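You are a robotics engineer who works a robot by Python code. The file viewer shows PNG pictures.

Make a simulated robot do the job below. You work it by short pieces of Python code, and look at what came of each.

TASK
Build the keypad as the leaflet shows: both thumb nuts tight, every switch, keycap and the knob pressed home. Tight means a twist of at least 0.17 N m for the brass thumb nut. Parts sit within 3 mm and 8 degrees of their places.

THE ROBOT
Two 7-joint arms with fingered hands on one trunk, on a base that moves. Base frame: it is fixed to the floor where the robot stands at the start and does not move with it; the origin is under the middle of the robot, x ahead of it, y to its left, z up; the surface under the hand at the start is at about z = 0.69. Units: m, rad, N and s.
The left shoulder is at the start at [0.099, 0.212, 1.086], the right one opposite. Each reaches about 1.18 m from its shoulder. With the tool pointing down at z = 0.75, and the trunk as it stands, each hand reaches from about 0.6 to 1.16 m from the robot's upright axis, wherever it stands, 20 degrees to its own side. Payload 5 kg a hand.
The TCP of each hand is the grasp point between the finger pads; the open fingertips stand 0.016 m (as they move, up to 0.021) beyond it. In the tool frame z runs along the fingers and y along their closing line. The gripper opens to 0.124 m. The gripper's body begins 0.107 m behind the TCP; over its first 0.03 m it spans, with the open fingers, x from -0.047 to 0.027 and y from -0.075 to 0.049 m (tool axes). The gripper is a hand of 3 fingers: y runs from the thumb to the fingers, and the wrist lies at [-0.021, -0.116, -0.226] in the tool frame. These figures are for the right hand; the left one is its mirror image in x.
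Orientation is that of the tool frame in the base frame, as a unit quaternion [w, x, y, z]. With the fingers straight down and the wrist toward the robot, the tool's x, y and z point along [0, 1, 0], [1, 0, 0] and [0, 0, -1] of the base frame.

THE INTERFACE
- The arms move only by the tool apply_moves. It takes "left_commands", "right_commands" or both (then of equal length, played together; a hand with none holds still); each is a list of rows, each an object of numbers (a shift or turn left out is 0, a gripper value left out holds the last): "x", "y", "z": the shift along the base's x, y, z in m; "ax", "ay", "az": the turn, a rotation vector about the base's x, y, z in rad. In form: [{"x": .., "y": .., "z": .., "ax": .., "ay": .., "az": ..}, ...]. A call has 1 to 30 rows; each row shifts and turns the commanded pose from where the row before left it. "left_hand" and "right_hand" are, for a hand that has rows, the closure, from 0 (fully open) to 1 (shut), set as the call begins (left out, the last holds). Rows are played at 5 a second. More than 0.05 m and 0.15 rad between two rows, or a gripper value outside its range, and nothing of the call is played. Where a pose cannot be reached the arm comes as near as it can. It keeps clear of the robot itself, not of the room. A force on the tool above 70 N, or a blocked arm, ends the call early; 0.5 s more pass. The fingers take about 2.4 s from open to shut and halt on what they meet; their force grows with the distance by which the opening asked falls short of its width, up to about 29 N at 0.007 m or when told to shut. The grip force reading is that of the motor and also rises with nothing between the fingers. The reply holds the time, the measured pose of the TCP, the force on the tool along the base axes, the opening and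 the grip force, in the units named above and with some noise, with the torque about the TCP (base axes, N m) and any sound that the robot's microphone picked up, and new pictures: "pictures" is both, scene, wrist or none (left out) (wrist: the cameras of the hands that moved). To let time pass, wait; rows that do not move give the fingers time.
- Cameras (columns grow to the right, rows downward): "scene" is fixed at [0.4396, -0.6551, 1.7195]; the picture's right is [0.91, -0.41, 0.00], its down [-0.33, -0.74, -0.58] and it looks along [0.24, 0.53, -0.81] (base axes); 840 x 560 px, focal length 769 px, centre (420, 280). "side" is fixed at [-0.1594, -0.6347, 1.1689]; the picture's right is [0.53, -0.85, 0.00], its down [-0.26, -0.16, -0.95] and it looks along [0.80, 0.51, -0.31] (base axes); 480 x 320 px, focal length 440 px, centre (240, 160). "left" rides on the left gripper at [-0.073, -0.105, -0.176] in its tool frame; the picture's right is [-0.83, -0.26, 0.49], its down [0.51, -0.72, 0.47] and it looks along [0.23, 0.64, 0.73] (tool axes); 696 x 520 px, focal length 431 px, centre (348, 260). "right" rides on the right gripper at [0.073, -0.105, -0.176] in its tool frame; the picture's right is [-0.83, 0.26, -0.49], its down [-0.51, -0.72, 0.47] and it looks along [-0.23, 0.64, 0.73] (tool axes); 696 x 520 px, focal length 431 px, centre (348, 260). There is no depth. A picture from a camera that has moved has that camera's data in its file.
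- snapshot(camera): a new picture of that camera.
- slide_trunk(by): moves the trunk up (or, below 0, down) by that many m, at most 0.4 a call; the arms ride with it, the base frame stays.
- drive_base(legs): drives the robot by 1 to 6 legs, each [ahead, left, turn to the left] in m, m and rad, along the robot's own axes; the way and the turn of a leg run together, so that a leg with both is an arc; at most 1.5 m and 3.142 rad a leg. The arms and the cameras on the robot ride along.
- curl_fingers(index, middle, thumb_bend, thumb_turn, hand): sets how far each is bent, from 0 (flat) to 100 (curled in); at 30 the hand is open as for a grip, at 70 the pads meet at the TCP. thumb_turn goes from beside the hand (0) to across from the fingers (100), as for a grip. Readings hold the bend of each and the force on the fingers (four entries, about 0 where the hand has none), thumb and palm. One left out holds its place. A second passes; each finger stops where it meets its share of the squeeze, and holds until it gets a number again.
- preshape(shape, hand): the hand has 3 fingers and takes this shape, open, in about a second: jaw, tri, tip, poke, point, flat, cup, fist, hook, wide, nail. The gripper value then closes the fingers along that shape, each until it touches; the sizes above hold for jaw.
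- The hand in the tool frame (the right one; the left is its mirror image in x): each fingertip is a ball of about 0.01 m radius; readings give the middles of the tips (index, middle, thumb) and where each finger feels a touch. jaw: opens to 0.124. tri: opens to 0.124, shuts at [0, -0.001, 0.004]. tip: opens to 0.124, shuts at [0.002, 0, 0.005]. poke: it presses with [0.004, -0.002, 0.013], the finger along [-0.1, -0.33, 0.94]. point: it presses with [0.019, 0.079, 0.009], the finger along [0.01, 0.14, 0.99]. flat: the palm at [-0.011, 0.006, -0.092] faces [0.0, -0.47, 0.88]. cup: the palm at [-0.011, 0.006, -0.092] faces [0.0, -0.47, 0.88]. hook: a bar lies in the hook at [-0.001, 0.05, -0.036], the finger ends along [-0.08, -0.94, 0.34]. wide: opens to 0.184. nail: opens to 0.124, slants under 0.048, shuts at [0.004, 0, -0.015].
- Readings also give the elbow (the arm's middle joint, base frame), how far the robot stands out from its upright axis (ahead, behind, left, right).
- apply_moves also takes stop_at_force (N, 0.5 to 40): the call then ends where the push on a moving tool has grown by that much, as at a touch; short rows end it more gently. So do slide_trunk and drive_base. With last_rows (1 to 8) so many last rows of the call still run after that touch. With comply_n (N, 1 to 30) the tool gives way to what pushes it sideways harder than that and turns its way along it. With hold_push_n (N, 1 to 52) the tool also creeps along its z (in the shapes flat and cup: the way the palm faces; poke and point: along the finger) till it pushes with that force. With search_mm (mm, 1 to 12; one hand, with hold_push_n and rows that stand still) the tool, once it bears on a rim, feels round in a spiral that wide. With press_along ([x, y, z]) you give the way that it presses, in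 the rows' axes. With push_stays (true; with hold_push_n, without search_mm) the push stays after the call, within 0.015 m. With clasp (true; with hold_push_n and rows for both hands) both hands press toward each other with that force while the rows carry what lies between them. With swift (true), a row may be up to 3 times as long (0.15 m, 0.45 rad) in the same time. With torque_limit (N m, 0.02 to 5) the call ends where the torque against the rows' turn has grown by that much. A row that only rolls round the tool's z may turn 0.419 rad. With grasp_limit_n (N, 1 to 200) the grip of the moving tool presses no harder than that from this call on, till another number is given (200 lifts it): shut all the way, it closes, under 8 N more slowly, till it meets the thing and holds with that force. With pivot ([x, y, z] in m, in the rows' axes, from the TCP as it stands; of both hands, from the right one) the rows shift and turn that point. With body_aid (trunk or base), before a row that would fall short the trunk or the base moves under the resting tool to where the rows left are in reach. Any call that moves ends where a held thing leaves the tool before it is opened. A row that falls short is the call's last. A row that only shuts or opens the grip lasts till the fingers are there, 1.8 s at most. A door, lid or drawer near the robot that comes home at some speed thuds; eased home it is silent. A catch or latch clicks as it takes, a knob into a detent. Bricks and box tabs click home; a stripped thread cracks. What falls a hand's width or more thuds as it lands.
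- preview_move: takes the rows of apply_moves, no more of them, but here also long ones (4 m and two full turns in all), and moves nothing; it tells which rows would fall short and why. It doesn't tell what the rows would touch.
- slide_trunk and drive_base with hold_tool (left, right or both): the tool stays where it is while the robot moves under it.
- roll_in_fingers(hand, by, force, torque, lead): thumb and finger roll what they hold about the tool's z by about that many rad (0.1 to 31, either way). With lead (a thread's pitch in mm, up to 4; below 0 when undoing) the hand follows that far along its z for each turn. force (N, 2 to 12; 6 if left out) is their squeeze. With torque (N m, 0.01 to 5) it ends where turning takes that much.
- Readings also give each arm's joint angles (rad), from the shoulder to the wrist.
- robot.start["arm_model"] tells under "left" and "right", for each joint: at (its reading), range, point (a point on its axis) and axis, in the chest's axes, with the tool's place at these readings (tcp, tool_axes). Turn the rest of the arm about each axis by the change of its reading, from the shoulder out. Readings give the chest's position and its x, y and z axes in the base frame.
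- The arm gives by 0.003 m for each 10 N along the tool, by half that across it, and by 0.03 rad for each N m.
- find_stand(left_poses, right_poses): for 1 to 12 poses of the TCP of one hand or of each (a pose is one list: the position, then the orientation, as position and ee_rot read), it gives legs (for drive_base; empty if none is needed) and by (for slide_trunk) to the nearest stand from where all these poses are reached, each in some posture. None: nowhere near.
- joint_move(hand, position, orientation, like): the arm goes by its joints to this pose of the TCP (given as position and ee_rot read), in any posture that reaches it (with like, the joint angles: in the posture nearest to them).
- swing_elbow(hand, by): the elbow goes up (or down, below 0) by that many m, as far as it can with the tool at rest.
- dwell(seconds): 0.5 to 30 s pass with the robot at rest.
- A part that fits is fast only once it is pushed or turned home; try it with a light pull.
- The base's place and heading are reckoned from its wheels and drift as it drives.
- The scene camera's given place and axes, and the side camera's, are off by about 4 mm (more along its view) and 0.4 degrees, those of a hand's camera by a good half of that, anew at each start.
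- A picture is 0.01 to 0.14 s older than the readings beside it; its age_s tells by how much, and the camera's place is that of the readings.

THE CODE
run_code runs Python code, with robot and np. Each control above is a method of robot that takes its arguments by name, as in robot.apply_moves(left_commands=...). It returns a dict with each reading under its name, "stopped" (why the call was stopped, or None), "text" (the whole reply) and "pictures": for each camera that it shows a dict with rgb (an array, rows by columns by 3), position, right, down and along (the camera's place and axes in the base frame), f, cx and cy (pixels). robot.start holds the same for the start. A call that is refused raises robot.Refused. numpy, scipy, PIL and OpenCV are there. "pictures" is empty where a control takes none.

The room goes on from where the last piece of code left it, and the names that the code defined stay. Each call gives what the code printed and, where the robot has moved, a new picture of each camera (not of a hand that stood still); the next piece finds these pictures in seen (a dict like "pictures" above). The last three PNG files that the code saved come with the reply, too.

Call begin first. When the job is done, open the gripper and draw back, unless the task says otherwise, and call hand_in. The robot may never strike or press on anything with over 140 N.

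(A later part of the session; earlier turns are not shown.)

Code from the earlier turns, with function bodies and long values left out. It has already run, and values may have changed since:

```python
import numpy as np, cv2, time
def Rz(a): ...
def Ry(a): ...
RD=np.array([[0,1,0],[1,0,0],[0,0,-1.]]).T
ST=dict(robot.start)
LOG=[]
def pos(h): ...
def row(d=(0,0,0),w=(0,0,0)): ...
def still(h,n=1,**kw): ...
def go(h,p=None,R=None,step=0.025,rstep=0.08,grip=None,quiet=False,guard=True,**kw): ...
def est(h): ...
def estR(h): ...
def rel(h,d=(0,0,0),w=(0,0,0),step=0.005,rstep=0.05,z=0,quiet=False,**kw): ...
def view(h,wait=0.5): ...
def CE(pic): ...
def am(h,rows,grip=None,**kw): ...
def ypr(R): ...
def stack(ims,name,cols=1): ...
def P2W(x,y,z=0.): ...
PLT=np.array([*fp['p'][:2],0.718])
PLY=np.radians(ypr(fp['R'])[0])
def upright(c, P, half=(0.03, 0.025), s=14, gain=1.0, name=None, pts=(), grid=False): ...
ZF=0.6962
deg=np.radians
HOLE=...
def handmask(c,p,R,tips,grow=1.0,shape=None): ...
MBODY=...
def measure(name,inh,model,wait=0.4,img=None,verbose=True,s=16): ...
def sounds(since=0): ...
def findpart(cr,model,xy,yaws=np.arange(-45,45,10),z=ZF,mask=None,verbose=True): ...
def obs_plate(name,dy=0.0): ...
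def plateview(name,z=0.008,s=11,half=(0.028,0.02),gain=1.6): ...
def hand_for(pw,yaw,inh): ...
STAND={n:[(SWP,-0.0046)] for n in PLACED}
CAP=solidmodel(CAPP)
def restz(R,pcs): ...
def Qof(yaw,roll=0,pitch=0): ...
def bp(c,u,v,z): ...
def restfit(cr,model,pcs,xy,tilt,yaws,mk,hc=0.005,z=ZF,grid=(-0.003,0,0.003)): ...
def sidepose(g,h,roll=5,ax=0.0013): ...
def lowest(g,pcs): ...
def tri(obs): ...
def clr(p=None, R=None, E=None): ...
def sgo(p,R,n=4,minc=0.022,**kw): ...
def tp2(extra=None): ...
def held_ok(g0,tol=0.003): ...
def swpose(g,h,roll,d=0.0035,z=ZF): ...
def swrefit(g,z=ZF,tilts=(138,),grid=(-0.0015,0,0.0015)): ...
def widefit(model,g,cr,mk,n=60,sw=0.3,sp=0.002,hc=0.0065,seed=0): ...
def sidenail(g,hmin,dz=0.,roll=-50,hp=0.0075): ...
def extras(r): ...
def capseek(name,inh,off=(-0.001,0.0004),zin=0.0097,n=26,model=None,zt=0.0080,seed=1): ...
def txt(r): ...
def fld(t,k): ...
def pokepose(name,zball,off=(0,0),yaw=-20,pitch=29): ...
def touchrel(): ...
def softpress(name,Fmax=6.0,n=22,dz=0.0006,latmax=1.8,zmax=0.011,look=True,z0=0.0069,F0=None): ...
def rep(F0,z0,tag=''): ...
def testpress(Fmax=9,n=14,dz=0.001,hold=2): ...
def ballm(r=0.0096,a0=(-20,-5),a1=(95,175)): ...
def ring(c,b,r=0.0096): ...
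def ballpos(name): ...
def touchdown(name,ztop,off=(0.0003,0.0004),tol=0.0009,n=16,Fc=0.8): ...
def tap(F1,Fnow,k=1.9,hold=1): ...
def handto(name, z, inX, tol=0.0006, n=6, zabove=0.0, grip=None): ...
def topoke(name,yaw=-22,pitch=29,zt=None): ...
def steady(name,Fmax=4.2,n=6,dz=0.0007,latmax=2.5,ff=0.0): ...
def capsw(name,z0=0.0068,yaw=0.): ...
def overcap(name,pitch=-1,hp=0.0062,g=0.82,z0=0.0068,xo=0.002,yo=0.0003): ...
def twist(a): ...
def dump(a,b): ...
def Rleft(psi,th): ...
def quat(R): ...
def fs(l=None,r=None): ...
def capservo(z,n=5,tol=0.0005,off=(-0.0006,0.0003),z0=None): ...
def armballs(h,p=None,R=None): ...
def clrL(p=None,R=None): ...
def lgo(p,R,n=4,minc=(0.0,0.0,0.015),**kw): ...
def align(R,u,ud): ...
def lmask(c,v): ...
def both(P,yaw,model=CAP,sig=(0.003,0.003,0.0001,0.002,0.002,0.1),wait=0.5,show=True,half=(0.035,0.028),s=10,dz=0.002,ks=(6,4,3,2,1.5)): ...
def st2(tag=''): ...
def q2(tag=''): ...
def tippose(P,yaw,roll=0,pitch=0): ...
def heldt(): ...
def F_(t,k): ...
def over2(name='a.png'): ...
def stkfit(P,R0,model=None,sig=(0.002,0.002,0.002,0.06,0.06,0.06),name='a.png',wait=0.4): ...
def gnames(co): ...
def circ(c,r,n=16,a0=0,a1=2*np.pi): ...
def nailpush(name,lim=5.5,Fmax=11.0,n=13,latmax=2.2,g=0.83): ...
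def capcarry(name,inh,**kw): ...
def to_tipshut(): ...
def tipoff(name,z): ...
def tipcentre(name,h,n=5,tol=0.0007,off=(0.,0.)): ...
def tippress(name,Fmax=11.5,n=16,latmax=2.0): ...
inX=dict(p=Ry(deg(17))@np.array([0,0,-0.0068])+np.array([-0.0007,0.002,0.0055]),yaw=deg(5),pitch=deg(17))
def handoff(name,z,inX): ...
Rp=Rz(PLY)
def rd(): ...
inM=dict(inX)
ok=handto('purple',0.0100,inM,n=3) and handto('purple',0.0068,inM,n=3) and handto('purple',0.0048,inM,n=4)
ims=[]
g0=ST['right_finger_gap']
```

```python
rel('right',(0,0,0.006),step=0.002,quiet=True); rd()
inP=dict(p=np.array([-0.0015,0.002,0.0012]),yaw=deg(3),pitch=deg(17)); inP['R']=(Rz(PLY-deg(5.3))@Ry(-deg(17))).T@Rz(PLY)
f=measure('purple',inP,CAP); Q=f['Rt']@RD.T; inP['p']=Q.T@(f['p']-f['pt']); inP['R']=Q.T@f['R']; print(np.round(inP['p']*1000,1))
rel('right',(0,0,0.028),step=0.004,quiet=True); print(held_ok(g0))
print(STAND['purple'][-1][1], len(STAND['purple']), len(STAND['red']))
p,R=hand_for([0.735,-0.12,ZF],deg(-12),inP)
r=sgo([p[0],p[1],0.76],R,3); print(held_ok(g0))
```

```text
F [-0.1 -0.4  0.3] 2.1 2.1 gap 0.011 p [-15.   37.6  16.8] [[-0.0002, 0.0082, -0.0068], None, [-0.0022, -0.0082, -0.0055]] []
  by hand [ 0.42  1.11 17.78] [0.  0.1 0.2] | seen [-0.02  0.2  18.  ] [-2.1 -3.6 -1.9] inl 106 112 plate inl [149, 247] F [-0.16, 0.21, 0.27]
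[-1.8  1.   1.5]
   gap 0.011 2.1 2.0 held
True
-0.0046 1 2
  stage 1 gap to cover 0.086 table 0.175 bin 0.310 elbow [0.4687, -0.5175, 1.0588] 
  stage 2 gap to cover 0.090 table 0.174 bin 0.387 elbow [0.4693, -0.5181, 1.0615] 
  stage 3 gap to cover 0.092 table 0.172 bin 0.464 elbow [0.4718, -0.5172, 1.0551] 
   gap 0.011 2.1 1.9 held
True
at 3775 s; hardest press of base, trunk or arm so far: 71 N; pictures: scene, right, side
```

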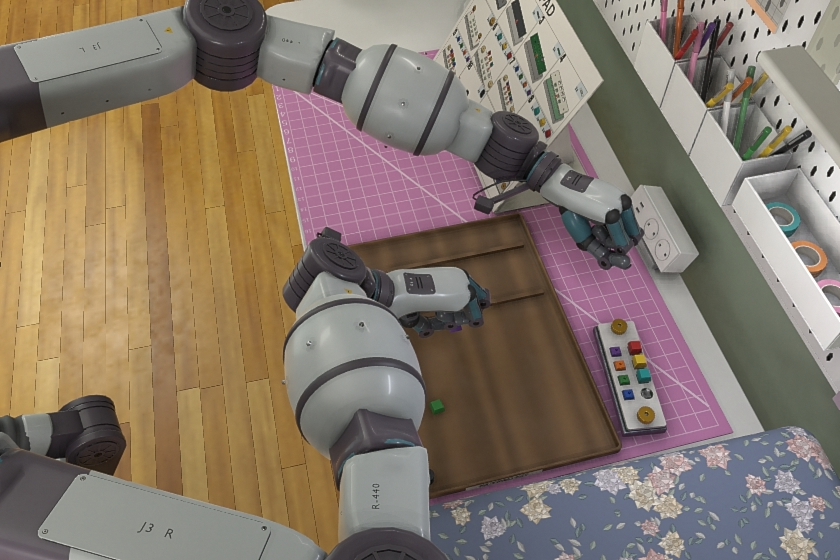

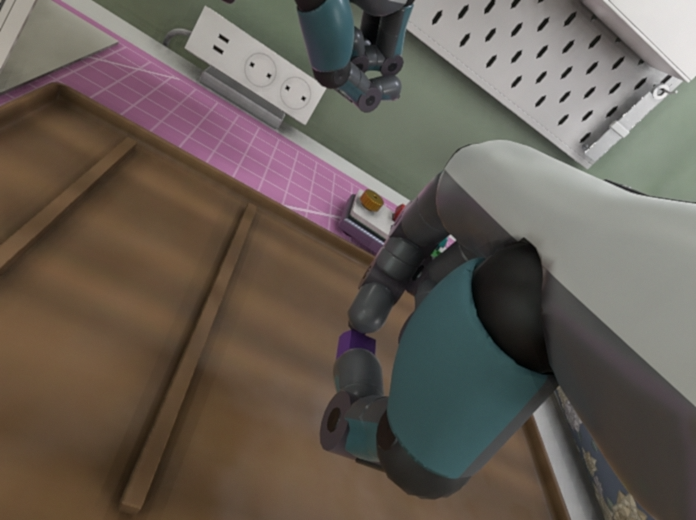

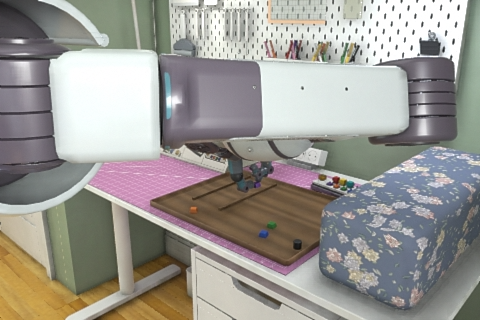

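```python
go('right',p+[0,0,0.014],R,step=0.006,quiet=True,stop_at_force=1.5)
def lower_touch(n=16,dz=0.001,Ft=0.7):
    for i in range(n):
        am('right',[row((0,0,-dz)),row(),row(),row()]); F=np.array(ST['right_mean force'])
        print('   z %.1f est %.1f'%((pos('right')[2]-ZF)*1000,(est('right')[2]-ZF)*1000),np.round(F,1),ST['right_finger forces'],ST['right_finger_gap'],ST.get('right_touch'))
        if F[2]>Ft: return True
    return False
rel('right',(0,0,-0.005),step=0.002,quiet=True,stop_at_force=1.5)
lower_touch(14)
vr=view('right'); stack([upright(CE(vr),[0.735,-0.12,ZF+0.008],(0.04,0.03),12,1.6)['im']],'a.png',1)
```

```text
z 7.1 est 7.3 [ 0.2 -0.2  0. ] [2.0, 0.0, 0.0, 0.0, 1.9, 0.1] 0.011 [[-0.0005, 0.0078, -0.0058], None, [-0.0022, -0.0084, -0.0057]]
   z 5.5 est 6.1 [-0.4  0.3  0. ] [2.0, 0.1, 0.0, 0.0, 1.8, 0.0] 0.011 [[-0.0006, 0.0078, -0.006], None, [-0.0021, -0.0092, -0.0053]]
   z 4.1 est 4.9 [ 0.  -0.  -0.1] [2.1, 0.0, 0.0, 0.0, 1.9, 0.0] 0.011 [[-0.001, 0.0083, -0.0058], None, [-0.0017, -0.0087, -0.0062]]
   z 2.2 est 3.6 [-0.2  0.1 -0.4] [2.0, 0.1, 0.0, 0.0, 1.9, 0.0] 0.011 [[-0.0008, 0.008, -0.0061], None, [-0.0028, -0.0094, -0.0059]]
   z 2.1 est 2.5 [ 0.  -0.3  0.3] [2.1, 0.1, 0.0, 0.0, 1.9, 0.0] 0.011 [[-0.0015, 0.0078, -0.0064], None, [-0.0027, -0.0095, -0.0062]]
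   z 2.2 est 1.6 [ 0.2 -0.   1.3] [2.2, 0.0, 0.0, 0.0, 3.2, 0.0] 0.011 [[-0.0011, 0.0085, -0.0059], None, [-0.0013, -0.0091, -0.0055]]
at 3784 s; hardest press of base, trunk or arm so far: 71 N; pictures: scene, right, side, a.png
```

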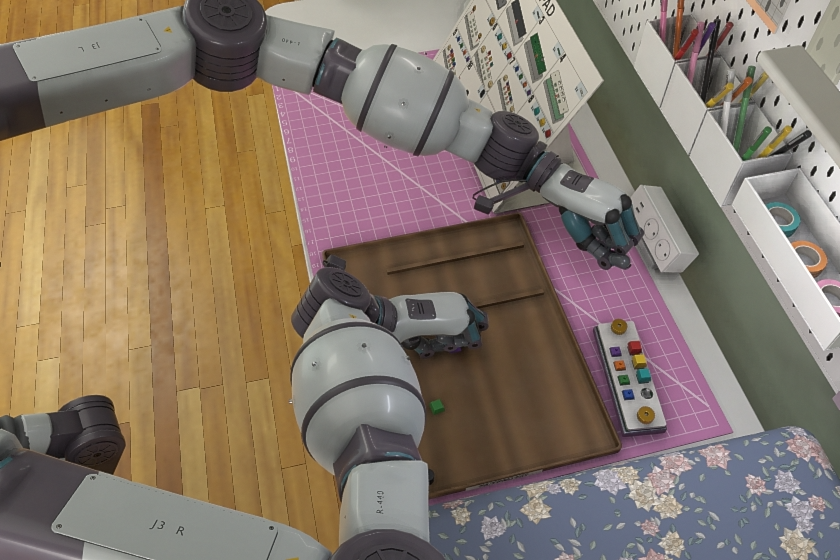

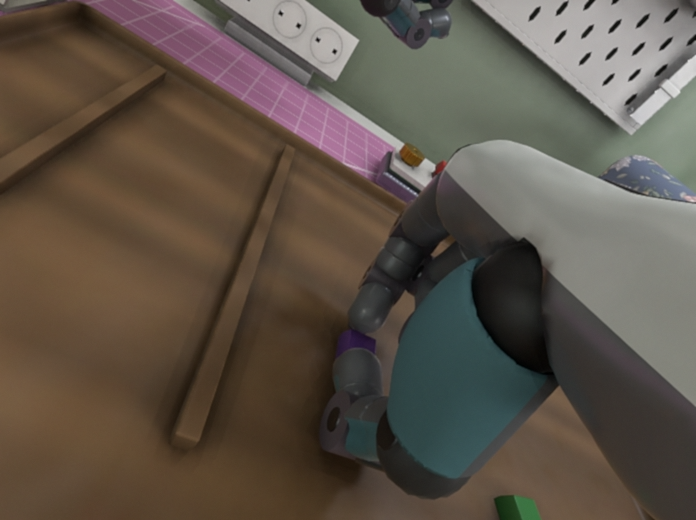

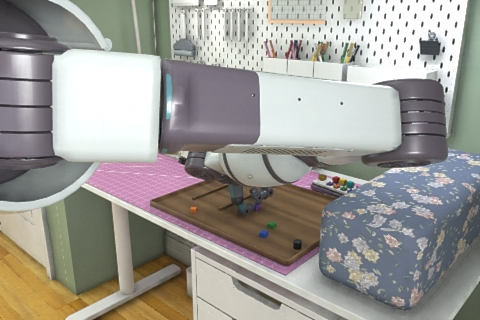

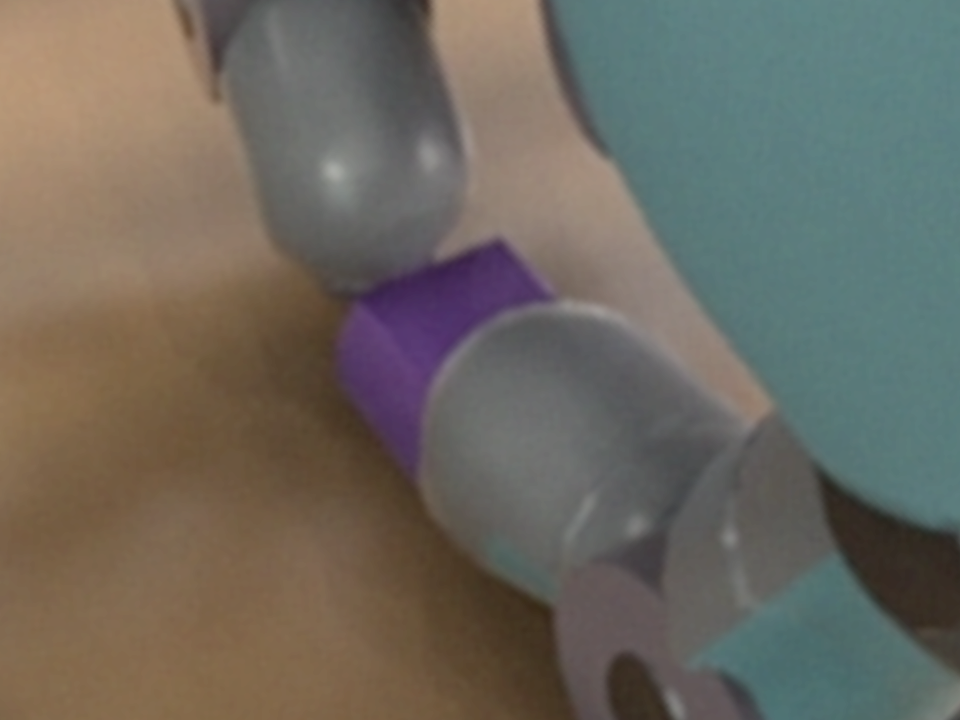

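```python
am('right',[row((0,0,0.001)),row(),row()])
import re
for r in LOG:
    t=r['text'] if isinstance(r,dict) else str(r)
    m=re.search(r'time_s: ([\d.]+)',t)
    if m and 3636<float(m.group(1))<3654 and 'right_position' in t:
        d={l.split(':')[0]:l.split(':',1)[1].strip() for l in t.split('\n') if ':' in l}
        pp=np.array(eval(d['right_position']))
        print(m.group(1),np.round(Rp.T@(pp-PLT)*1000,1),d.get('right_mean force',d.get('right_wrist_force')),d['right_finger_gap'],d['right_finger forces'],d.get('right_touch'),d['right_fingertips'][:30],d.get('heard',''))
```

```text
3636.4 [-13.7  35.8  12.3] [-0.02, -0.19, 0.11] 0.01 [2.3, 0.1, 0.0, 0.0, 2.2, 0.1] [[0.0007, 0.0073, -0.0061], -, [-0.0018, -0.0101, -0.0055]] [[0.0052, 0.0143, -0.0146], [- 
3636.8 [-13.9  34.7  11.4] [0.0, 0.0, -0.1] 0.01 [2.4, 0.0, 0.0, 0.1, 2.2, 0.0] [[0.0, 0.0074, -0.0064], -, [-0.0005, -0.0097, -0.0063]] [[0.0052, 0.0143, -0.0146], [- 
3637.4 [-13.8  34.8  11.5] [-0.16, 0.07, 0.04] 0.01 [2.3, 0.1, 0.1, 0.0, 2.2, 0.0] [[0.0007, 0.007, -0.0056], -, [-0.001, -0.0103, -0.0058]] [[0.0052, 0.0143, -0.0146], [- 
3637.9 [-13.1  34.7  10.8] [0.1, 0.2, -0.9] 0.01 [2.2, 0.0, 0.0, 0.0, 2.2, 0.1] [[0.0005, 0.0076, -0.0064], -, [-0.0013, -0.0105, -0.0056]] [[0.0052, 0.0143, -0.0146], [- 
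3638.5 [-13.2  34.9  10.7] [-0.24, 0.0, -0.14] 0.01 [2.3, 0.0, 0.0, 0.0, 2.2, 0.0] [[-0.0002, 0.0069, -0.0059], -, [-0.0009, -0.0108, -0.0056]] [[0.0052, 0.0143, -0.0146], [- 
3638.9 [-15.1  36.1  11.2] [0.4, 0.0, -0.5] 0.01 [2.3, 0.0, 0.0, 0.0, 2.1, 0.0] [[-0.0004, 0.0066, -0.0062], -, [-0.0017, -0.0109, -0.0064]] [[0.0052, 0.0143, -0.0146], [- 
3639.5 [-15.   36.   11.2] [0.1, 0.26, 0.21] 0.01 [2.3, 0.1, 0.0, 0.0, 2.3, 0.0] [[-0.0005, 0.0068, -0.0061], -, [-0.0005, -0.011, -0.0064]] [[0.0052, 0.0143, -0.0146], [- 
3640.1 [-14.2  35.3   9.9] [-0.6, 0.2, -1.1] 0.01 [2.3, 0.1, 0.0, 0.0, 2.2, 0.0] [[0.0001, 0.007, -0.0058], -, [-0.0013, -0.0101, -0.0057]] [[0.0052, 0.0143, -0.0146], [- 
3640.7 [-14.1  35.1  10. ] [-0.24, -0.08, 0.01] 0.01 [2.2, 0.0, 0.0, 0.1, 2.2, 0.1] [[-0.0003, 0.0073, -0.0057], -, [-0.0009, -0.0102, -0.0064]] [[0.0052, 0.0143, -0.0146], [- 
3641.2 [-12.8  35.1   8.7] [0.0, 0.5, 1.0] 0.0101 [3.0, 0.0, 0.1, 0.1, 2.5, 0.0] [[0.0024, 0.0094, -0.0053], -, [-0.0008, -0.0099, -0.0055]] [[0.0052, 0.0143, -0.0146], [- 
3641.8 [-12.8  35.2   8.8] [0.1, 0.09, 0.11] 0.0101 [2.7, 0.0, 0.0, 0.0, 2.4, 0.0] [[0.0008, 0.0079, -0.0059], -, [-0.0013, -0.0102, -0.0063]] [[0.0052, 0.0143, -0.0146], [- 
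3642.5 [-14.4  34.8   9. ] [-0.2, -0.2, 0.8] 0.0101 [2.3, 0.0, 0.1, 0.0, 2.3, 0.1] [[-0.0002, 0.0065, -0.0061], -, [-0.0011, -0.0092, -0.0066]] [[0.0052, 0.0143, -0.0146], [- 
3643.1 [-14.5  35.1   9.2] [-0.23, 0.07, 0.04] 0.0101 [2.4, 0.0, 0.0, 0.0, 2.4, 0.1] [[-0.0004, 0.0068, -0.0063], -, [-0.0009, -0.0099, -0.0062]] [[0.0052, 0.0143, -0.0146], [- 
3643.3 [-14.5  35.1   9.2] [0.5, 0.3, -0.2] 0.0101 [2.4, 0.0, 0.0, 0.1, 2.5, 0.1] [[-0.0001, 0.007, -0.0059], -, [-0.001, -0.0103, -0.0062]] [[0.0052, 0.0143, -0.0146], [- 
3643.9 [-14.5  35.1   9.1] [0.05, 0.13, 0.14] 0.0101 [2.4, 0.1, 0.1, 0.0, 2.4, 0.0] [[0.0005, 0.0062, -0.0062], -, [-0.0012, -0.01, -0.0063]] [[0.0052, 0.0143, -0.0146], [- 
3644.2 [-14.5  35.1   9.1] [0.2, -0.6, -1.0] 0.0101 [2.4, 0.0, 0.1, 0.0, 2.4, 0.0] [[-0.0002, 0.0073, -0.0053], -, [-0.0008, -0.0092, -0.0059]] [[0.0052, 0.0143, -0.0146], [- 
3644.8 [-13.9  35.1   9.2] [0.1, 0.19, 0.09] 0.0101 [2.4, 0.1, 0.0, 0.0, 2.5, 0.0] [[0.0, 0.007, -0.0056], -, [-0.0008, -0.0104, -0.006]] [[0.0052, 0.0143, -0.0146], [- 
3645.1 [-13.9  35.    9.2] [0.3, -0.2, -0.2] 0.0101 [2.4, 0.0, 0.0, 0.1, 2.3, 0.0] [[-0.0003, 0.0067, -0.006], -, [-0.001, -0.0102, -0.0056]] [[0.0052, 0.0143, -0.0146], [- 
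3645.7 [-13.9  35.    9.2] [0.02, 0.28, 0.27] 0.0101 [2.4, 0.0, 0.1, 0.1, 2.4, 0.0] [[0.0003, 0.007, -0.0065], -, [-0.001, -0.0097, -0.0055]] [[0.0052, 0.0143, -0.0146], [- 
3646.1 [-12.8  35.1   8.7] [-0.3, 0.1, -0.7] 0.0101 [2.4, 0.1, 0.0, 0.1, 2.3, 0.0] [[0.0001, 0.0067, -0.0049], -, [-0.0016, -0.0097, -0.0058]] [[0.0052, 0.0143, -0.0146], [- 
3646.7 [-12.7  35.2   8.8] [0.3, 0.02, -0.03] 0.0101 [2.5, 0.0, 0.0, 0.1, 2.5, 0.1] [[0.0001, 0.0079, -0.006], -, [-0.0021, -0.0102, -0.0057]] [[0.0052, 0.0143, -0.0146], [- 
3647.0 [-12.7  35.2   8.8] [0.0, -0.1, -0.1] 0.0101 [2.5, 0.0, 0.0, 0.0, 2.3, 0.0] [[-0.0004, 0.0074, -0.0059], -, [-0.0021, -0.0099, -0.0061]] [[0.0052, 0.0143, -0.0146], [- 
3647.6 [-12.7  35.2   8.8] [0.21, -0.04, -0.05] 0.0101 [2.4, 0.1, 0.0, 0.0, 2.5, 0.0] [[0.0001, 0.0068, -0.0058], -, [-0.0009, -0.0105, -0.0066]] [[0.0052, 0.0143, -0.0146], [- 
3648.2 [-14.   35.1   8.3] [2.3, -0.8, 1.9] 0.0102 [4.5, 0.0, 0.1, 0.1, 1.7, 0.0] [[0.0011, 0.0103, -0.0067], -, [-0.0013, -0.0101, -0.0064]] [[0.0046, 0.0147, -0.0146], [- 
3648.8 [-14.2  35.2   8.2] [1.65, -0.57, 1.46] 0.0102 [4.9, 0.0, 0.0, 0.0, 1.7, 0.0] [[0.0012, 0.0102, -0.0055], -, [-0.002, -0.009, -0.0056]] [[0.0046, 0.0147, -0.0146], [- 
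3649.6 [-14.1  35.2   8.3] [0.91, -0.79, 0.51] 0.0102 [3.5, 0.1, 0.0, 0.1, 2.1, 0.0] [[0.0001, 0.0086, -0.0065], -, [-0.002, -0.0103, -0.0068]] [[0.0046, 0.0147, -0.0146], [- 
3651.5 [-14.4  34.5   8.6] [-0.47, 0.58, 0.78] 0.0188 [2.0, 0.0, 0.0, 0.0, 0.0, 0.0] [[0.0081, 0.0254, -0.0061], -, -] [[0.0053, 0.0204, -0.0136], [- pop
3652.8 [-14.5  34.3   9. ] [-0.37, 0.49, 0.9] 0.0166 [0.6, 0.1, 0.1, 0.0, 0.1, 0.1] [[0.0062, 0.024, -0.0053], -, -] [[0.0054, 0.0174, -0.0148], [-
at 3785 s; hardest press of base, trunk or arm so far: 71 N; pictures: scene, side
```

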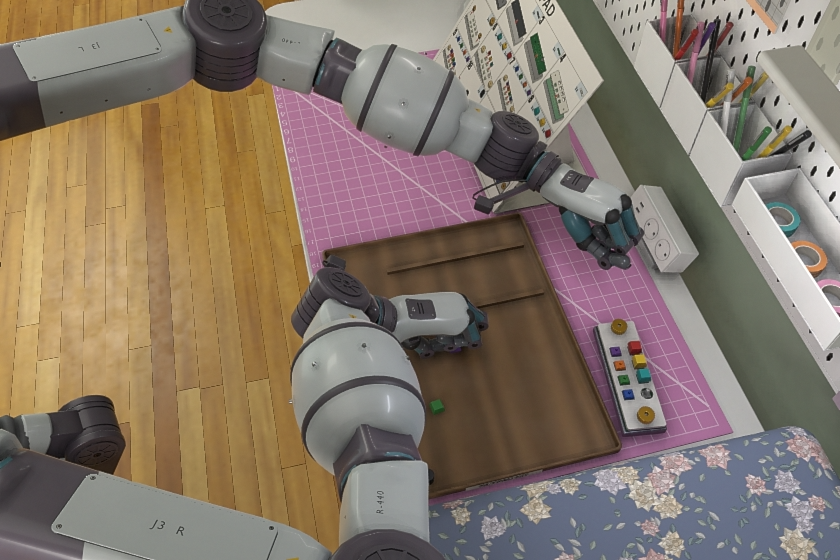

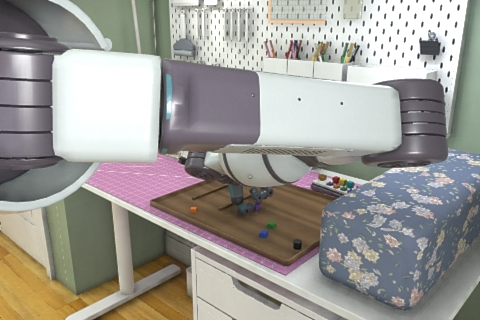

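```python
Q=estR('right')@RD.T; ya=deg(ypr(Q)[0]); print(ypr(Q))
go('right',est('right'),Rz(ya)@Ry(-deg(13))@RD,quiet=True,rstep=0.02)
lower_touch(7)
still('right',5,grip=0.885); print(ST['right_finger_gap'],ST['right_fingertips'],ST['right_finger forces'],ST['right_mean force'])
rel('right',(0,0,0.02),step=0.003,quiet=True); still('right',3,grip=0.82)
vr=view('right'); cr=CE(vr)
fP=findpart(cr,CAP,(0.735,-0.12),[-12],mask=handmask(cr,est('right'),estR('right'),vr['tips'])|MBODY)
stack([upright(cr,[0.735,-0.12,ZF+0.008],(0.04,0.03),12,1.6)['im']],'a.png',1)
```

```text
[-14.7195 -16.9504  -0.0489]
   z 1.9 est 1.7 [ 0.   0.  -0.3] [2.1, 0.0, 0.1, 0.0, 2.0, 0.1] 0.011 [[-0.0002, 0.0092, -0.0057], None, [-0.0019, -0.0084, -0.0063]]
   z 1.9 est 0.9 [ 0.3 -0.1  0.2] [2.1, 0.0, 0.0, 0.1, 2.0, 0.0] 0.0111 [[-0.0002, 0.0086, -0.0062], None, [-0.0025, -0.0075, -0.0062]]
   z 1.7 est -0.1 [ 0.1 -0.4  1.8] [3.0, 0.0, 0.0, 0.0, 2.3, 0.1] 0.0114 [[0.0, 0.0091, -0.0062], None, [-0.0016, -0.0081, -0.0059]]
0.0132 [[0.0049, 0.0173, -0.0134], [-0.0126, -0.0035, -0.0623], [0.0026, -0.0181, -0.018]] [0.0, 0.0, 0.1, 0.1, 0.1, 0.0] [0.52, -0.13, 1.2]
  part [ 0.7362 -0.1209  0.6962] yaw -8.7 inl 54 57
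at 3793 s; hardest press of base, trunk or arm so far: 71 N; pictures: scene, right, side, a.png
```

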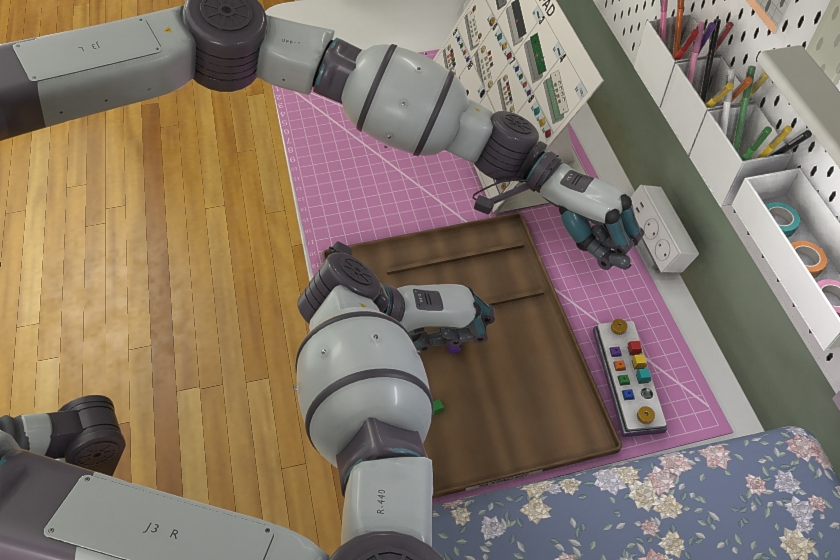

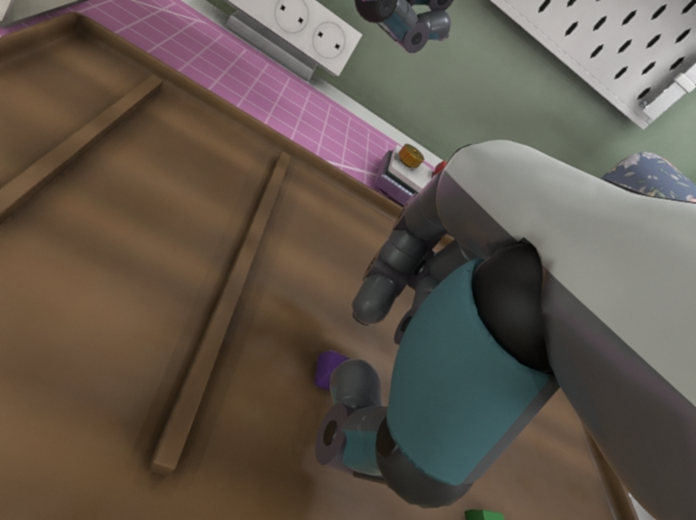

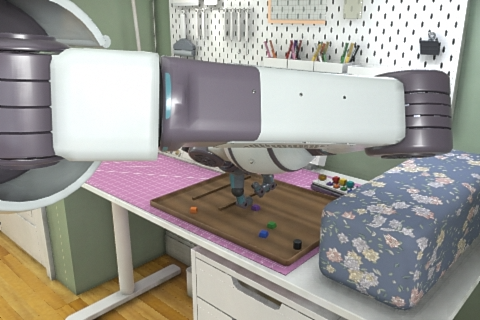

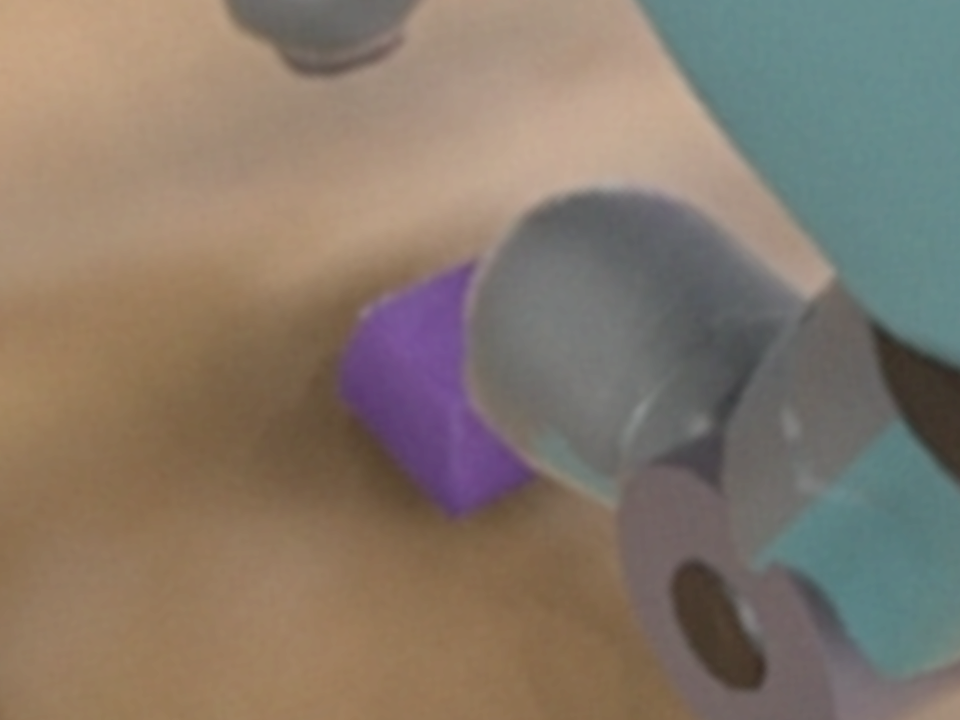

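```python
def parse(r):
    t=r['text'] if isinstance(r,dict) else str(r)
    return {l.split(':')[0]:l.split(':',1)[1].strip() for l in t.split('\n') if ':' in l}
print(sounds(0)[-14:])
rows_=[]
for r in LOG:
    d=parse(r)
    if d.get('left_shape')=='tip' and float(d['time_s'])>2500: rows_.append(d)
print(len(rows_))
for d in rows_[-62:]:
    print(d['time_s'],'L',d['left_position'],d['left_finger_gap'],eval(d['left_finger forces'])[0],eval(d['left_finger forces'])[4],'R',d['right_position'],d['right_ee_rot'],d['right_finger_gap'],eval(d['right_finger forces'])[0],eval(d['right_finger forces'])[4],d.get('heard',''))
print(rows_[-10]['left_ee_rot'])
```

```text
'heard: snap'), ('time_s: 2187.8', 'heard: snap'), ('time_s: 2307.6', 'heard: pop'), ('time_s: 2702.2', 'heard: snap'), ('time_s: 2787.4', 'heard: snap, pop'), ('time_s: 3296.9', 'heard: pop'), ('time_s: 3407.7', 'heard: snap'), ('time_s: 3470.5', 'heard: snap'), ('time_s: 3529.6', 'heard: snap'), ('time_s: 3591.6', 'heard: snap'), ('time_s: 3651.5', 'heard: pop')]
218
3264.1 L [0.8155, -0.1535, 0.7284] 0.024 0.0 0.0 R [0.8162, -0.1575, 0.7433] [0.003, 0.192, 0.981, 0.027] 0.014 6.3 6.3 
3264.9 L [0.8155, -0.1535, 0.7284] 0.024 0.0 0.0 R [0.8162, -0.1575, 0.7433] [0.003, 0.192, 0.981, 0.027] 0.014 6.2 6.2 
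3267.6 L [0.8155, -0.1536, 0.7283] 0.0158 2.6 2.8 R [0.8163, -0.1574, 0.7435] [0.003, 0.192, 0.981, 0.027] 0.014 6.4 6.2 
3268.4 L [0.8154, -0.1536, 0.7282] 0.0136 5.9 5.9 R [0.8163, -0.1575, 0.7438] [0.004, 0.192, 0.981, 0.027] 0.014 6.4 6.3 
3269.3 L [0.8154, -0.1536, 0.728] 0.014 9.5 9.2 R [0.8164, -0.1577, 0.7433] [0.004, 0.192, 0.981, 0.027] 0.014 6.4 6.3 
3271.3 L [0.8155, -0.1535, 0.7284] 0.015 3.7 3.8 R [0.8164, -0.1577, 0.7428] [0.003, 0.192, 0.981, 0.027] 0.0223 0.1 0.0 
3272.3 L [0.8155, -0.1535, 0.7284] 0.0146 3.4 3.3 R [0.8169, -0.1562, 0.7391] [0.003, 0.192, 0.981, 0.027] 0.0223 0.0 0.0 
3274.4 L [0.8155, -0.1536, 0.7285] 0.0146 3.0 3.1 R [0.8169, -0.1562, 0.7391] [0.003, 0.192, 0.981, 0.027] 0.0131 5.2 4.3 
3275.0 L [0.8155, -0.1536, 0.7285] 0.0146 3.0 3.0 R [0.8169, -0.1562, 0.7391] [0.003, 0.192, 0.981, 0.027] 0.013 5.1 4.2 
3275.5 L [0.8155, -0.1536, 0.7285] 0.0146 3.0 3.0 R [0.8169, -0.1562, 0.7391] [0.003, 0.192, 0.981, 0.027] 0.013 5.0 4.3 
3277.5 L [0.8155, -0.1535, 0.7284] 0.0273 0.0 0.0 R [0.8168, -0.1563, 0.7393] [0.003, 0.192, 0.981, 0.027] 0.013 4.4 4.2 
3278.0 L [0.8155, -0.1535, 0.7284] 0.0273 0.0 0.0 R [0.8168, -0.1563, 0.7392] [0.003, 0.192, 0.981, 0.027] 0.013 4.5 4.2 
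3279.0 L [0.8146, -0.1521, 0.735] 0.0273 0.1 0.0 R [0.8169, -0.1564, 0.7391] [0.003, 0.192, 0.981, 0.027] 0.013 4.5 4.0 
3280.7 L [0.8146, -0.1521, 0.7351] 0.0203 0.0 0.0 R [0.8168, -0.1562, 0.7392] [0.003, 0.192, 0.981, 0.027] 0.0128 4.3 4.1 
3281.2 L [0.8147, -0.1521, 0.735] 0.0208 0.0 0.0 R [0.8168, -0.1563, 0.7392] [0.003, 0.192, 0.981, 0.027] 0.0128 4.4 4.1 
3283.3 L [0.8148, -0.1521, 0.735] 0.0085 5.9 4.5 R [0.8167, -0.1562, 0.7393] [0.003, 0.192, 0.981, 0.027] 0.0128 4.2 4.2 
3283.9 L [0.8148, -0.1521, 0.735] 0.0085 5.8 4.5 R [0.8167, -0.1562, 0.7393] [0.003, 0.192, 0.981, 0.027] 0.0128 4.2 4.1 
3284.4 L [0.8148, -0.1521, 0.735] 0.0085 5.7 4.4 R [0.8167, -0.1562, 0.7393] [0.003, 0.192, 0.981, 0.027] 0.0128 4.2 4.1 
3285.3 L [0.8148, -0.1521, 0.735] 0.0078 9.9 8.6 R [0.8166, -0.1562, 0.7393] [0.003, 0.192, 0.981, 0.027] 0.0128 4.2 4.2 
3286.2 L [0.8148, -0.1521, 0.735] 0.0072 12.5 11.1 R [0.8167, -0.1562, 0.7393] [0.003, 0.192, 0.981, 0.027] 0.0128 4.2 4.3 
3286.8 L [0.8148, -0.1521, 0.735] 0.0072 12.6 10.9 R [0.8167, -0.1562, 0.7393] [0.003, 0.192, 0.981, 0.027] 0.0128 4.2 4.3 
3288.9 L [0.8174, -0.152, 0.7345] 0.0072 11.8 11.7 R [0.816, -0.1566, 0.7399] [0.004, 0.192, 0.981, 0.029] 0.0224 0.0 0.0 
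3289.4 L [0.8174, -0.1521, 0.7345] 0.0072 11.9 11.8 R [0.816, -0.1565, 0.74] [0.005, 0.192, 0.981, 0.03] 0.0224 0.0 0.1 
3290.5 L [0.8145, -0.153, 0.7362] 0.0072 12.1 11.9 R [0.8154, -0.1568, 0.7451] [0.004, 0.191, 0.981, 0.028] 0.0224 0.0 0.1 
3292.9 L [0.8147, -0.1526, 0.736] 0.0079 12.8 12.8 R [0.8155, -0.157, 0.7449] [0.003, 0.192, 0.981, 0.027] 0.0154 3.7 4.6 
3293.5 L [0.8147, -0.1526, 0.7361] 0.0079 12.8 12.8 R [0.8155, -0.157, 0.7449] [0.003, 0.192, 0.981, 0.027] 0.0154 3.8 4.7 
3294.0 L [0.8147, -0.1527, 0.7361] 0.0079 13.0 12.8 R [0.8155, -0.157, 0.7449] [0.003, 0.192, 0.981, 0.027] 0.0154 3.7 4.5 
3294.8 L [0.8148, -0.1526, 0.7362] 0.0079 12.3 11.7 R [0.8155, -0.157, 0.7447] [0.003, 0.192, 0.981, 0.027] 0.014 6.1 7.0 
3295.5 L [0.8147, -0.1527, 0.7362] 0.0079 12.2 11.7 R [0.8155, -0.157, 0.7447] [0.003, 0.192, 0.981, 0.027] 0.0139 10.1 10.9 
3296.9 L [0.8145, -0.153, 0.7358] 0.008 9.2 9.2 R [0.8171, -0.1558, 0.7504] [0.005, 0.191, 0.981, 0.027] 0.0135 10.5 10.4 pop
3297.8 L [0.8146, -0.1529, 0.736] 0.0086 5.5 5.6 R [0.817, -0.1559, 0.7503] [0.004, 0.191, 0.981, 0.027] 0.0155 5.3 5.3 
3298.3 L [0.8147, -0.1529, 0.7361] 0.0086 5.5 5.7 R [0.817, -0.1559, 0.7503] [0.004, 0.191, 0.981, 0.027] 0.0125 4.5 4.6 
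3299.0 L [0.8147, -0.1528, 0.736] 0.0078 3.8 3.8 R [0.817, -0.1559, 0.7502] [0.004, 0.191, 0.981, 0.027] 0.0125 4.4 4.5 
3300.1 L [0.8146, -0.1529, 0.7361] 0.0078 3.9 3.8 R [0.8159, -0.1568, 0.7624] [0.004, 0.191, 0.981, 0.027] 0.0134 3.9 3.9 
3301.6 L [0.8142, -0.1535, 0.7135] 0.0078 3.8 3.8 R [0.816, -0.1568, 0.762] [0.004, 0.192, 0.981, 0.027] 0.0134 3.9 4.0 
3302.1 L [0.8143, -0.1535, 0.7138] 0.0078 3.8 3.8 R [0.8159, -0.1568, 0.7621] [0.004, 0.192, 0.981, 0.027] 0.0134 3.8 3.9 
3303.0 L [0.8162, -0.1528, 0.7126] 0.0078 3.7 3.8 R [0.8159, -0.1568, 0.7621] [0.004, 0.192, 0.981, 0.027] 0.0134 3.9 3.9 
3303.9 L [0.8156, -0.1536, 0.7121] 0.0078 3.8 3.8 R [0.8159, -0.1568, 0.7621] [0.004, 0.192, 0.981, 0.027] 0.0134 3.9 3.8 
3304.8 L [0.8159, -0.1546, 0.7102] 0.0078 3.8 3.9 R [0.8159, -0.1568, 0.7621] [0.004, 0.192, 0.981, 0.027] 0.0134 3.9 3.8 
3305.7 L [0.8158, -0.1547, 0.7102] 0.0078 3.9 3.8 R [0.8159, -0.1568, 0.7621] [0.004, 0.192, 0.981, 0.027] 0.0134 4.0 3.9 
3306.6 L [0.8155, -0.1542, 0.7089] 0.0079 4.5 5.8 R [0.8158, -0.1567, 0.7622] [0.005, 0.192, 0.981, 0.027] 0.0134 3.9 3.9 
3307.1 L [0.8157, -0.1543, 0.7091] 0.0082 5.8 5.9 R [0.8158, -0.1568, 0.7622] [0.005, 0.192, 0.981, 0.027] 0.0134 3.9 3.9 
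3307.8 L [0.8156, -0.1543, 0.7092] 0.0081 4.5 4.9 R [0.8159, -0.1568, 0.7621] [0.004, 0.192, 0.981, 0.027] 0.0134 3.9 3.9 
3310.3 L [0.8159, -0.1517, 0.7098] 0.0267 4.6 0.0 R [0.8157, -0.1567, 0.7624] [0.005, 0.192, 0.981, 0.027] 0.0134 3.9 4.0 
3312.0 L [0.8238, -0.1249, 0.7126] 0.0297 0.1 0.0 R [0.8159, -0.1569, 0.7621] [0.004, 0.192, 0.981, 0.027] 0.0159 3.9 4.0 
3314.2 L [0.8341, -0.0929, 0.7375] 0.0297 0.0 0.0 R [0.8159, -0.1569, 0.762] [0.004, 0.192, 0.981, 0.027] 0.0159 3.9 3.9 
3316.4 L [0.8418, -0.0555, 0.7659] 0.0297 0.1 0.0 R [0.8159, -0.1568, 0.7621] [0.004, 0.192, 0.981, 0.027] 0.0122 3.6 3.5 
3318.0 L [0.8416, -0.0558, 0.7656] 0.0297 0.1 0.0 R [0.8132, -0.1738, 0.7587] [0.008, 0.373, 0.927, 0.026] 0.0125 3.5 3.5 
3319.6 L [0.8421, -0.0548, 0.7647] 0.0297 0.1 0.0 R [0.8104, -0.1874, 0.7563] [0.014, 0.545, 0.838, 0.024] 0.0125 3.4 3.5 
3321.2 L [0.8421, -0.0548, 0.7648] 0.0297 0.1 0.1 R [0.8082, -0.2009, 0.7526] [0.017, 0.691, 0.722, 0.022] 0.0118 3.9 3.9 
3322.8 L [0.8421, -0.0548, 0.7647] 0.0297 0.1 0.0 R [0.805, -0.2151, 0.7468] [0.022, 0.818, 0.575, 0.013] 0.0118 3.8 3.8 
3324.0 L [0.8422, -0.0547, 0.7646] 0.0297 0.0 0.0 R [0.8042, -0.217, 0.7325] [0.019, 0.817, 0.575, 0.016] 0.0118 3.8 3.7 
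3325.0 L [0.8422, -0.0548, 0.7646] 0.0297 0.1 0.0 R [0.8063, -0.2167, 0.7187] [0.019, 0.817, 0.575, 0.016] 0.0118 3.8 3.8 
3325.8 L [0.8421, -0.0547, 0.7647] 0.0297 0.0 0.0 R [0.8051, -0.2184, 0.7189] [0.019, 0.817, 0.575, 0.016] 0.0118 3.6 3.8 
3326.7 L [0.8421, -0.0548, 0.7647] 0.0297 0.0 0.1 R [0.8063, -0.2171, 0.7157] [0.019, 0.817, 0.575, 0.016] 0.0114 3.8 3.8 
3327.6 L [0.8421, -0.0548, 0.7648] 0.0297 0.0 0.1 R [0.8049, -0.2167, 0.7145] [0.019, 0.817, 0.575, 0.016] 0.0139 3.3 3.3 
3328.5 L [0.8421, -0.0548, 0.7647] 0.0297 0.0 0.1 R [0.8071, -0.2164, 0.7134] [0.019, 0.817, 0.575, 0.016] 0.014 3.4 3.6 
3329.0 L [0.8421, -0.0548, 0.7647] 0.0297 0.0 0.0 R [0.8063, -0.2162, 0.7147] [0.019, 0.817, 0.575, 0.016] 0.014 3.4 3.5 
3329.5 L [0.8421, -0.0548, 0.7647] 0.0297 0.0 0.1 R [0.8063, -0.2163, 0.7147] [0.019, 0.817, 0.575, 0.016] 0.014 3.3 3.4 
3331.7 L [0.8421, -0.0548, 0.7647] 0.0297 0.0 0.0 R [0.8063, -0.2163, 0.7147] [0.019, 0.817, 0.575, 0.016] 0.0289 0.1 0.1 
3333.7 L [0.842, -0.0547, 0.7648] 0.0297 0.0 0.0 R [0.8037, -0.2163, 0.76] [0.021, 0.818, 0.575, 0.016] 0.0289 0.0 0.1 
3336.1 L [0.8424, -0.0452, 0.8083] 0.0297 0.0 0.0 R [0.8038, -0.2163, 0.7599] [0.02, 0.818, 0.575, 0.017] 0.0289 0.0 0.0 
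[0.317, 0.651, 0.552, -0.414]
at 3793 s; hardest press of base, trunk or arm so far: 71 N; pictures: none, as the robot has not moved
```

```python
go('right',[*est('right')[:2],0.765],estR('right'),step=0.008,quiet=True)
inX=dict(p=np.array([-0.0009,0.002,0.0]),yaw=deg(4),pitch=deg(-1))
p,R=hand_for(P2W(*HOLE['red'],0.0068),PLY,inX)
r=sgo([p[0],p[1],0.765],R,3,grip=0.82); print(clrL())
obs_plate('red')
sgo(p+[0,0,0.016],R,1,step=0.005,stop_at_force=2,grip=0.82)
ok=handto('red',0.0168,inX,n=2) and handto('red',0.0098,inX,n=2) and handto('red',0.0068,inX); print(ok)
stack(plateview('red',0.010,14,(0.034,0.022)),'a.png',2)
```

```text
stage 1 gap to cover 0.106 table 0.202 bin 0.344 elbow [0.4651, -0.5209, 1.0714] 
  stage 2 gap to cover 0.111 table 0.212 bin 0.243 elbow [0.4789, -0.5087, 1.0736] 
  stage 3 gap to cover 0.118 table 0.224 bin 0.138 elbow [0.5036, -0.4717, 1.0744] 
(0.115, -0.045, 0.053, array([0.906, 0.073, 0.883]))
  stage 1 gap to cover 0.099 table 0.199 bin 0.138 elbow [0.5046, -0.4703, 1.0585] 
   hand off [ 2.4 -1.4  5. ] F [ 0.1  0.2 -0.1] 0.1 0.1
   hand off [-0.4  0.7  1.5] F [0.2 0.2 0.1] 0.0 0.1
   hand off [ 0.4 -0.4  7.4] F [ 0.  -0.1 -0.2] 0.1 0.0
   hand off [-0.6 -1.4  1.6] F [-0.1  0.1 -0.1] 0.0 0.1
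   hand off [ 0.5 -0.4  3.1] F [-0.  -0.4  0. ] 0.1 0.0
   hand off [-0.5  0.6  1.1] F [ 0.4  0.4 -0.5] 0.0 0.1
   hand off [-0.6 -0.4  0.1] F [0.4 0.2 0.1] 0.0 0.0
   hand off [ 0.4 -0.6 -0.1] F [-0.1 -0.  -0.1] 0.0 0.1
True
at 3811 s; hardest press of base, trunk or arm so far: 71 N; pictures: scene, right, side, a.png
```

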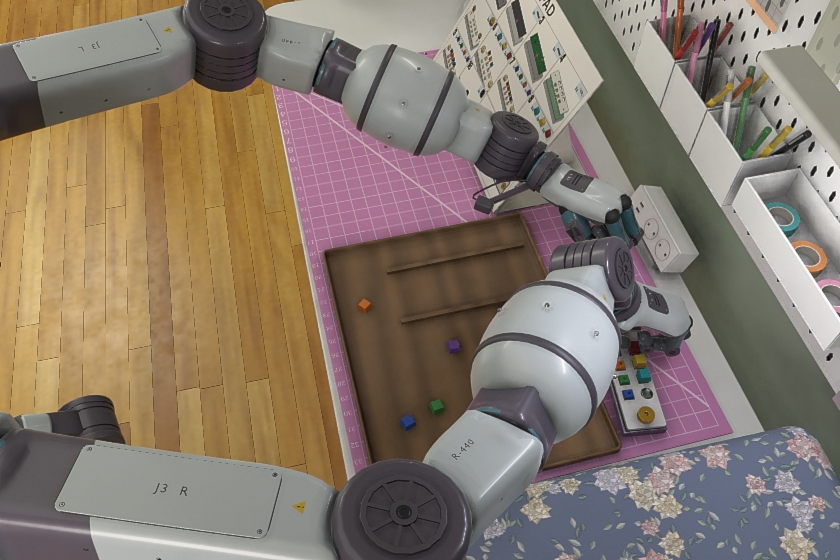

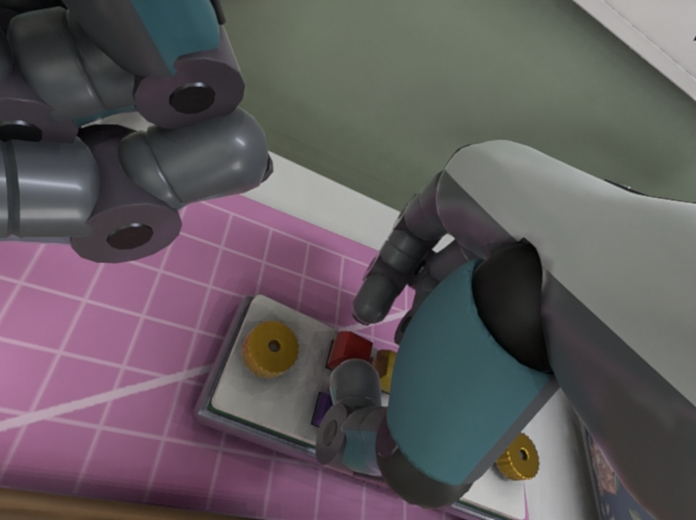

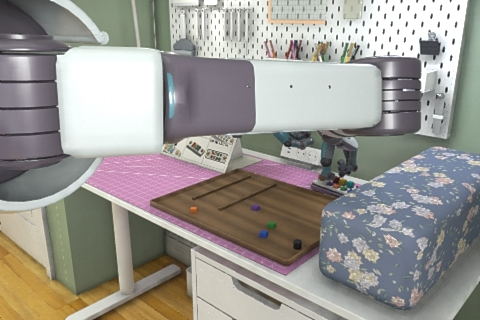

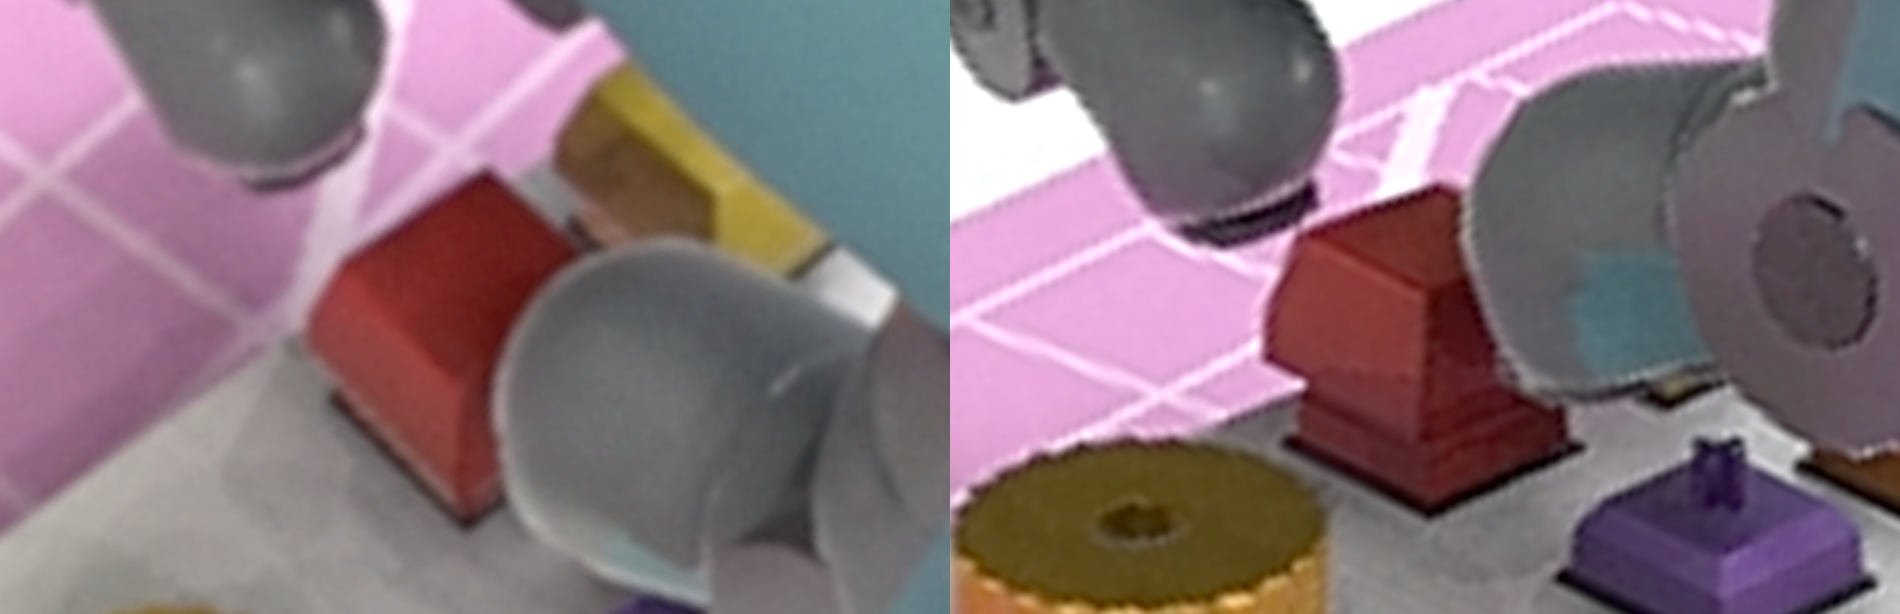

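```python
n0=len(LOG)
still('right',3,grip=0.87); still('right',8,grip=1.0,grasp_limit_n=3.5); still('right',3); F=rd(); g0=ST['right_finger_gap']; ims=[]
for i in range(7):
    lat=np.clip(F[:2]*0.0004*(np.abs(F[:2])>0.7),-0.0006,0.0006)
    am('right',[row((*lat,0.001)),row(),row(),row()]); F=rd()
    if i in (1,3,6): im,f=capsw('red',0.0068+0.001*i); ims.append(im)
    if np.linalg.norm(F)>2.5 or abs(ST['right_finger_gap']-g0)>0.002: break
if ims: stack(ims,'a.png',3)
```

```text
F [0.6 0.4 2. ] 4.7 4.5 gap 0.0076 p [13.  34.3  8. ] [[-0.0011, 0.007, -0.0052], None, [-0.0029, -0.0097, -0.005]] []
   F [ 0.5 -0.1  1.2] 4.2 4.1 gap 0.0076 p [13.3 36.2  7.6] [[-0.0007, 0.0074, -0.0048], None, [-0.0028, -0.009, -0.0055]] []
   F [ 0.2  0.  -0.3] 4.0 3.8 gap 0.0076 p [13.3 35.7  8.6] [[-0.001, 0.0067, -0.0051], None, [-0.0026, -0.0099, -0.0058]] []
   cap [-0.62  0.66  7.62] [-1.3 -0.5 -1.2] 82 111 F [ 0.3 -0.5 -0. ] Tz -0.01 gap 0.0076 3.9 3.9 hand z 8.4 yaw -4.4 plate [-0.3  0.5  7.9]
   F [ 0.3  0.2 -0.4] 3.9 3.4 gap 0.0075 p [14.8 35.9 11.7] [[-0.0017, 0.0061, -0.0051], None, [-0.003, -0.0092, -0.0046]] []
   F [ 0.2 -0.2 -0.1] 3.8 3.5 gap 0.0075 p [13.4 35.  12.4] [[-0.0014, 0.0061, -0.0048], None, [-0.0027, -0.0089, -0.0049]] []
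   cap [-0.7   0.75  9.76] [-1.5  2.2 -2.4] 92 109 F [ 0.3  0.1 -0. ] Tz 0.0 gap 0.0075 3.8 3.5 hand z 10.8 yaw -4.4 plate [-0.3  0.6  8.3]
   F [ 0.3 -0.   0.3] 3.8 3.4 gap 0.0075 p [13.4 35.1 12.4] [[-0.0009, 0.0054, -0.0047], None, [-0.0022, -0.0094, -0.0048]] []
   F [-0.1 -0.2  0. ] 3.4 3.2 gap 0.008 p [14.1 35.5 13.1] [[-0.0013, 0.0069, -0.0052], None, [-0.0023, -0.0094, -0.0053]] []
   F [ 0.6  0.1 -0.6] 3.4 3.3 gap 0.008 p [14.6 36.1 14.3] [[-0.0012, 0.0074, -0.0047], None, [-0.0021, -0.0086, -0.0049]] []
   cap [-0.18  0.66 12.13] [-5.   5.8 -2.6] 90 121 F [ 0.4 -0.   0.1] Tz 0.01 gap 0.008 3.3 3.2 hand z 13.0 yaw -4.4 plate [-0.3  0.5  8. ]
at 3823 s; hardest press of base, trunk or arm so far: 71 N; pictures: scene, right, side, a.png
```

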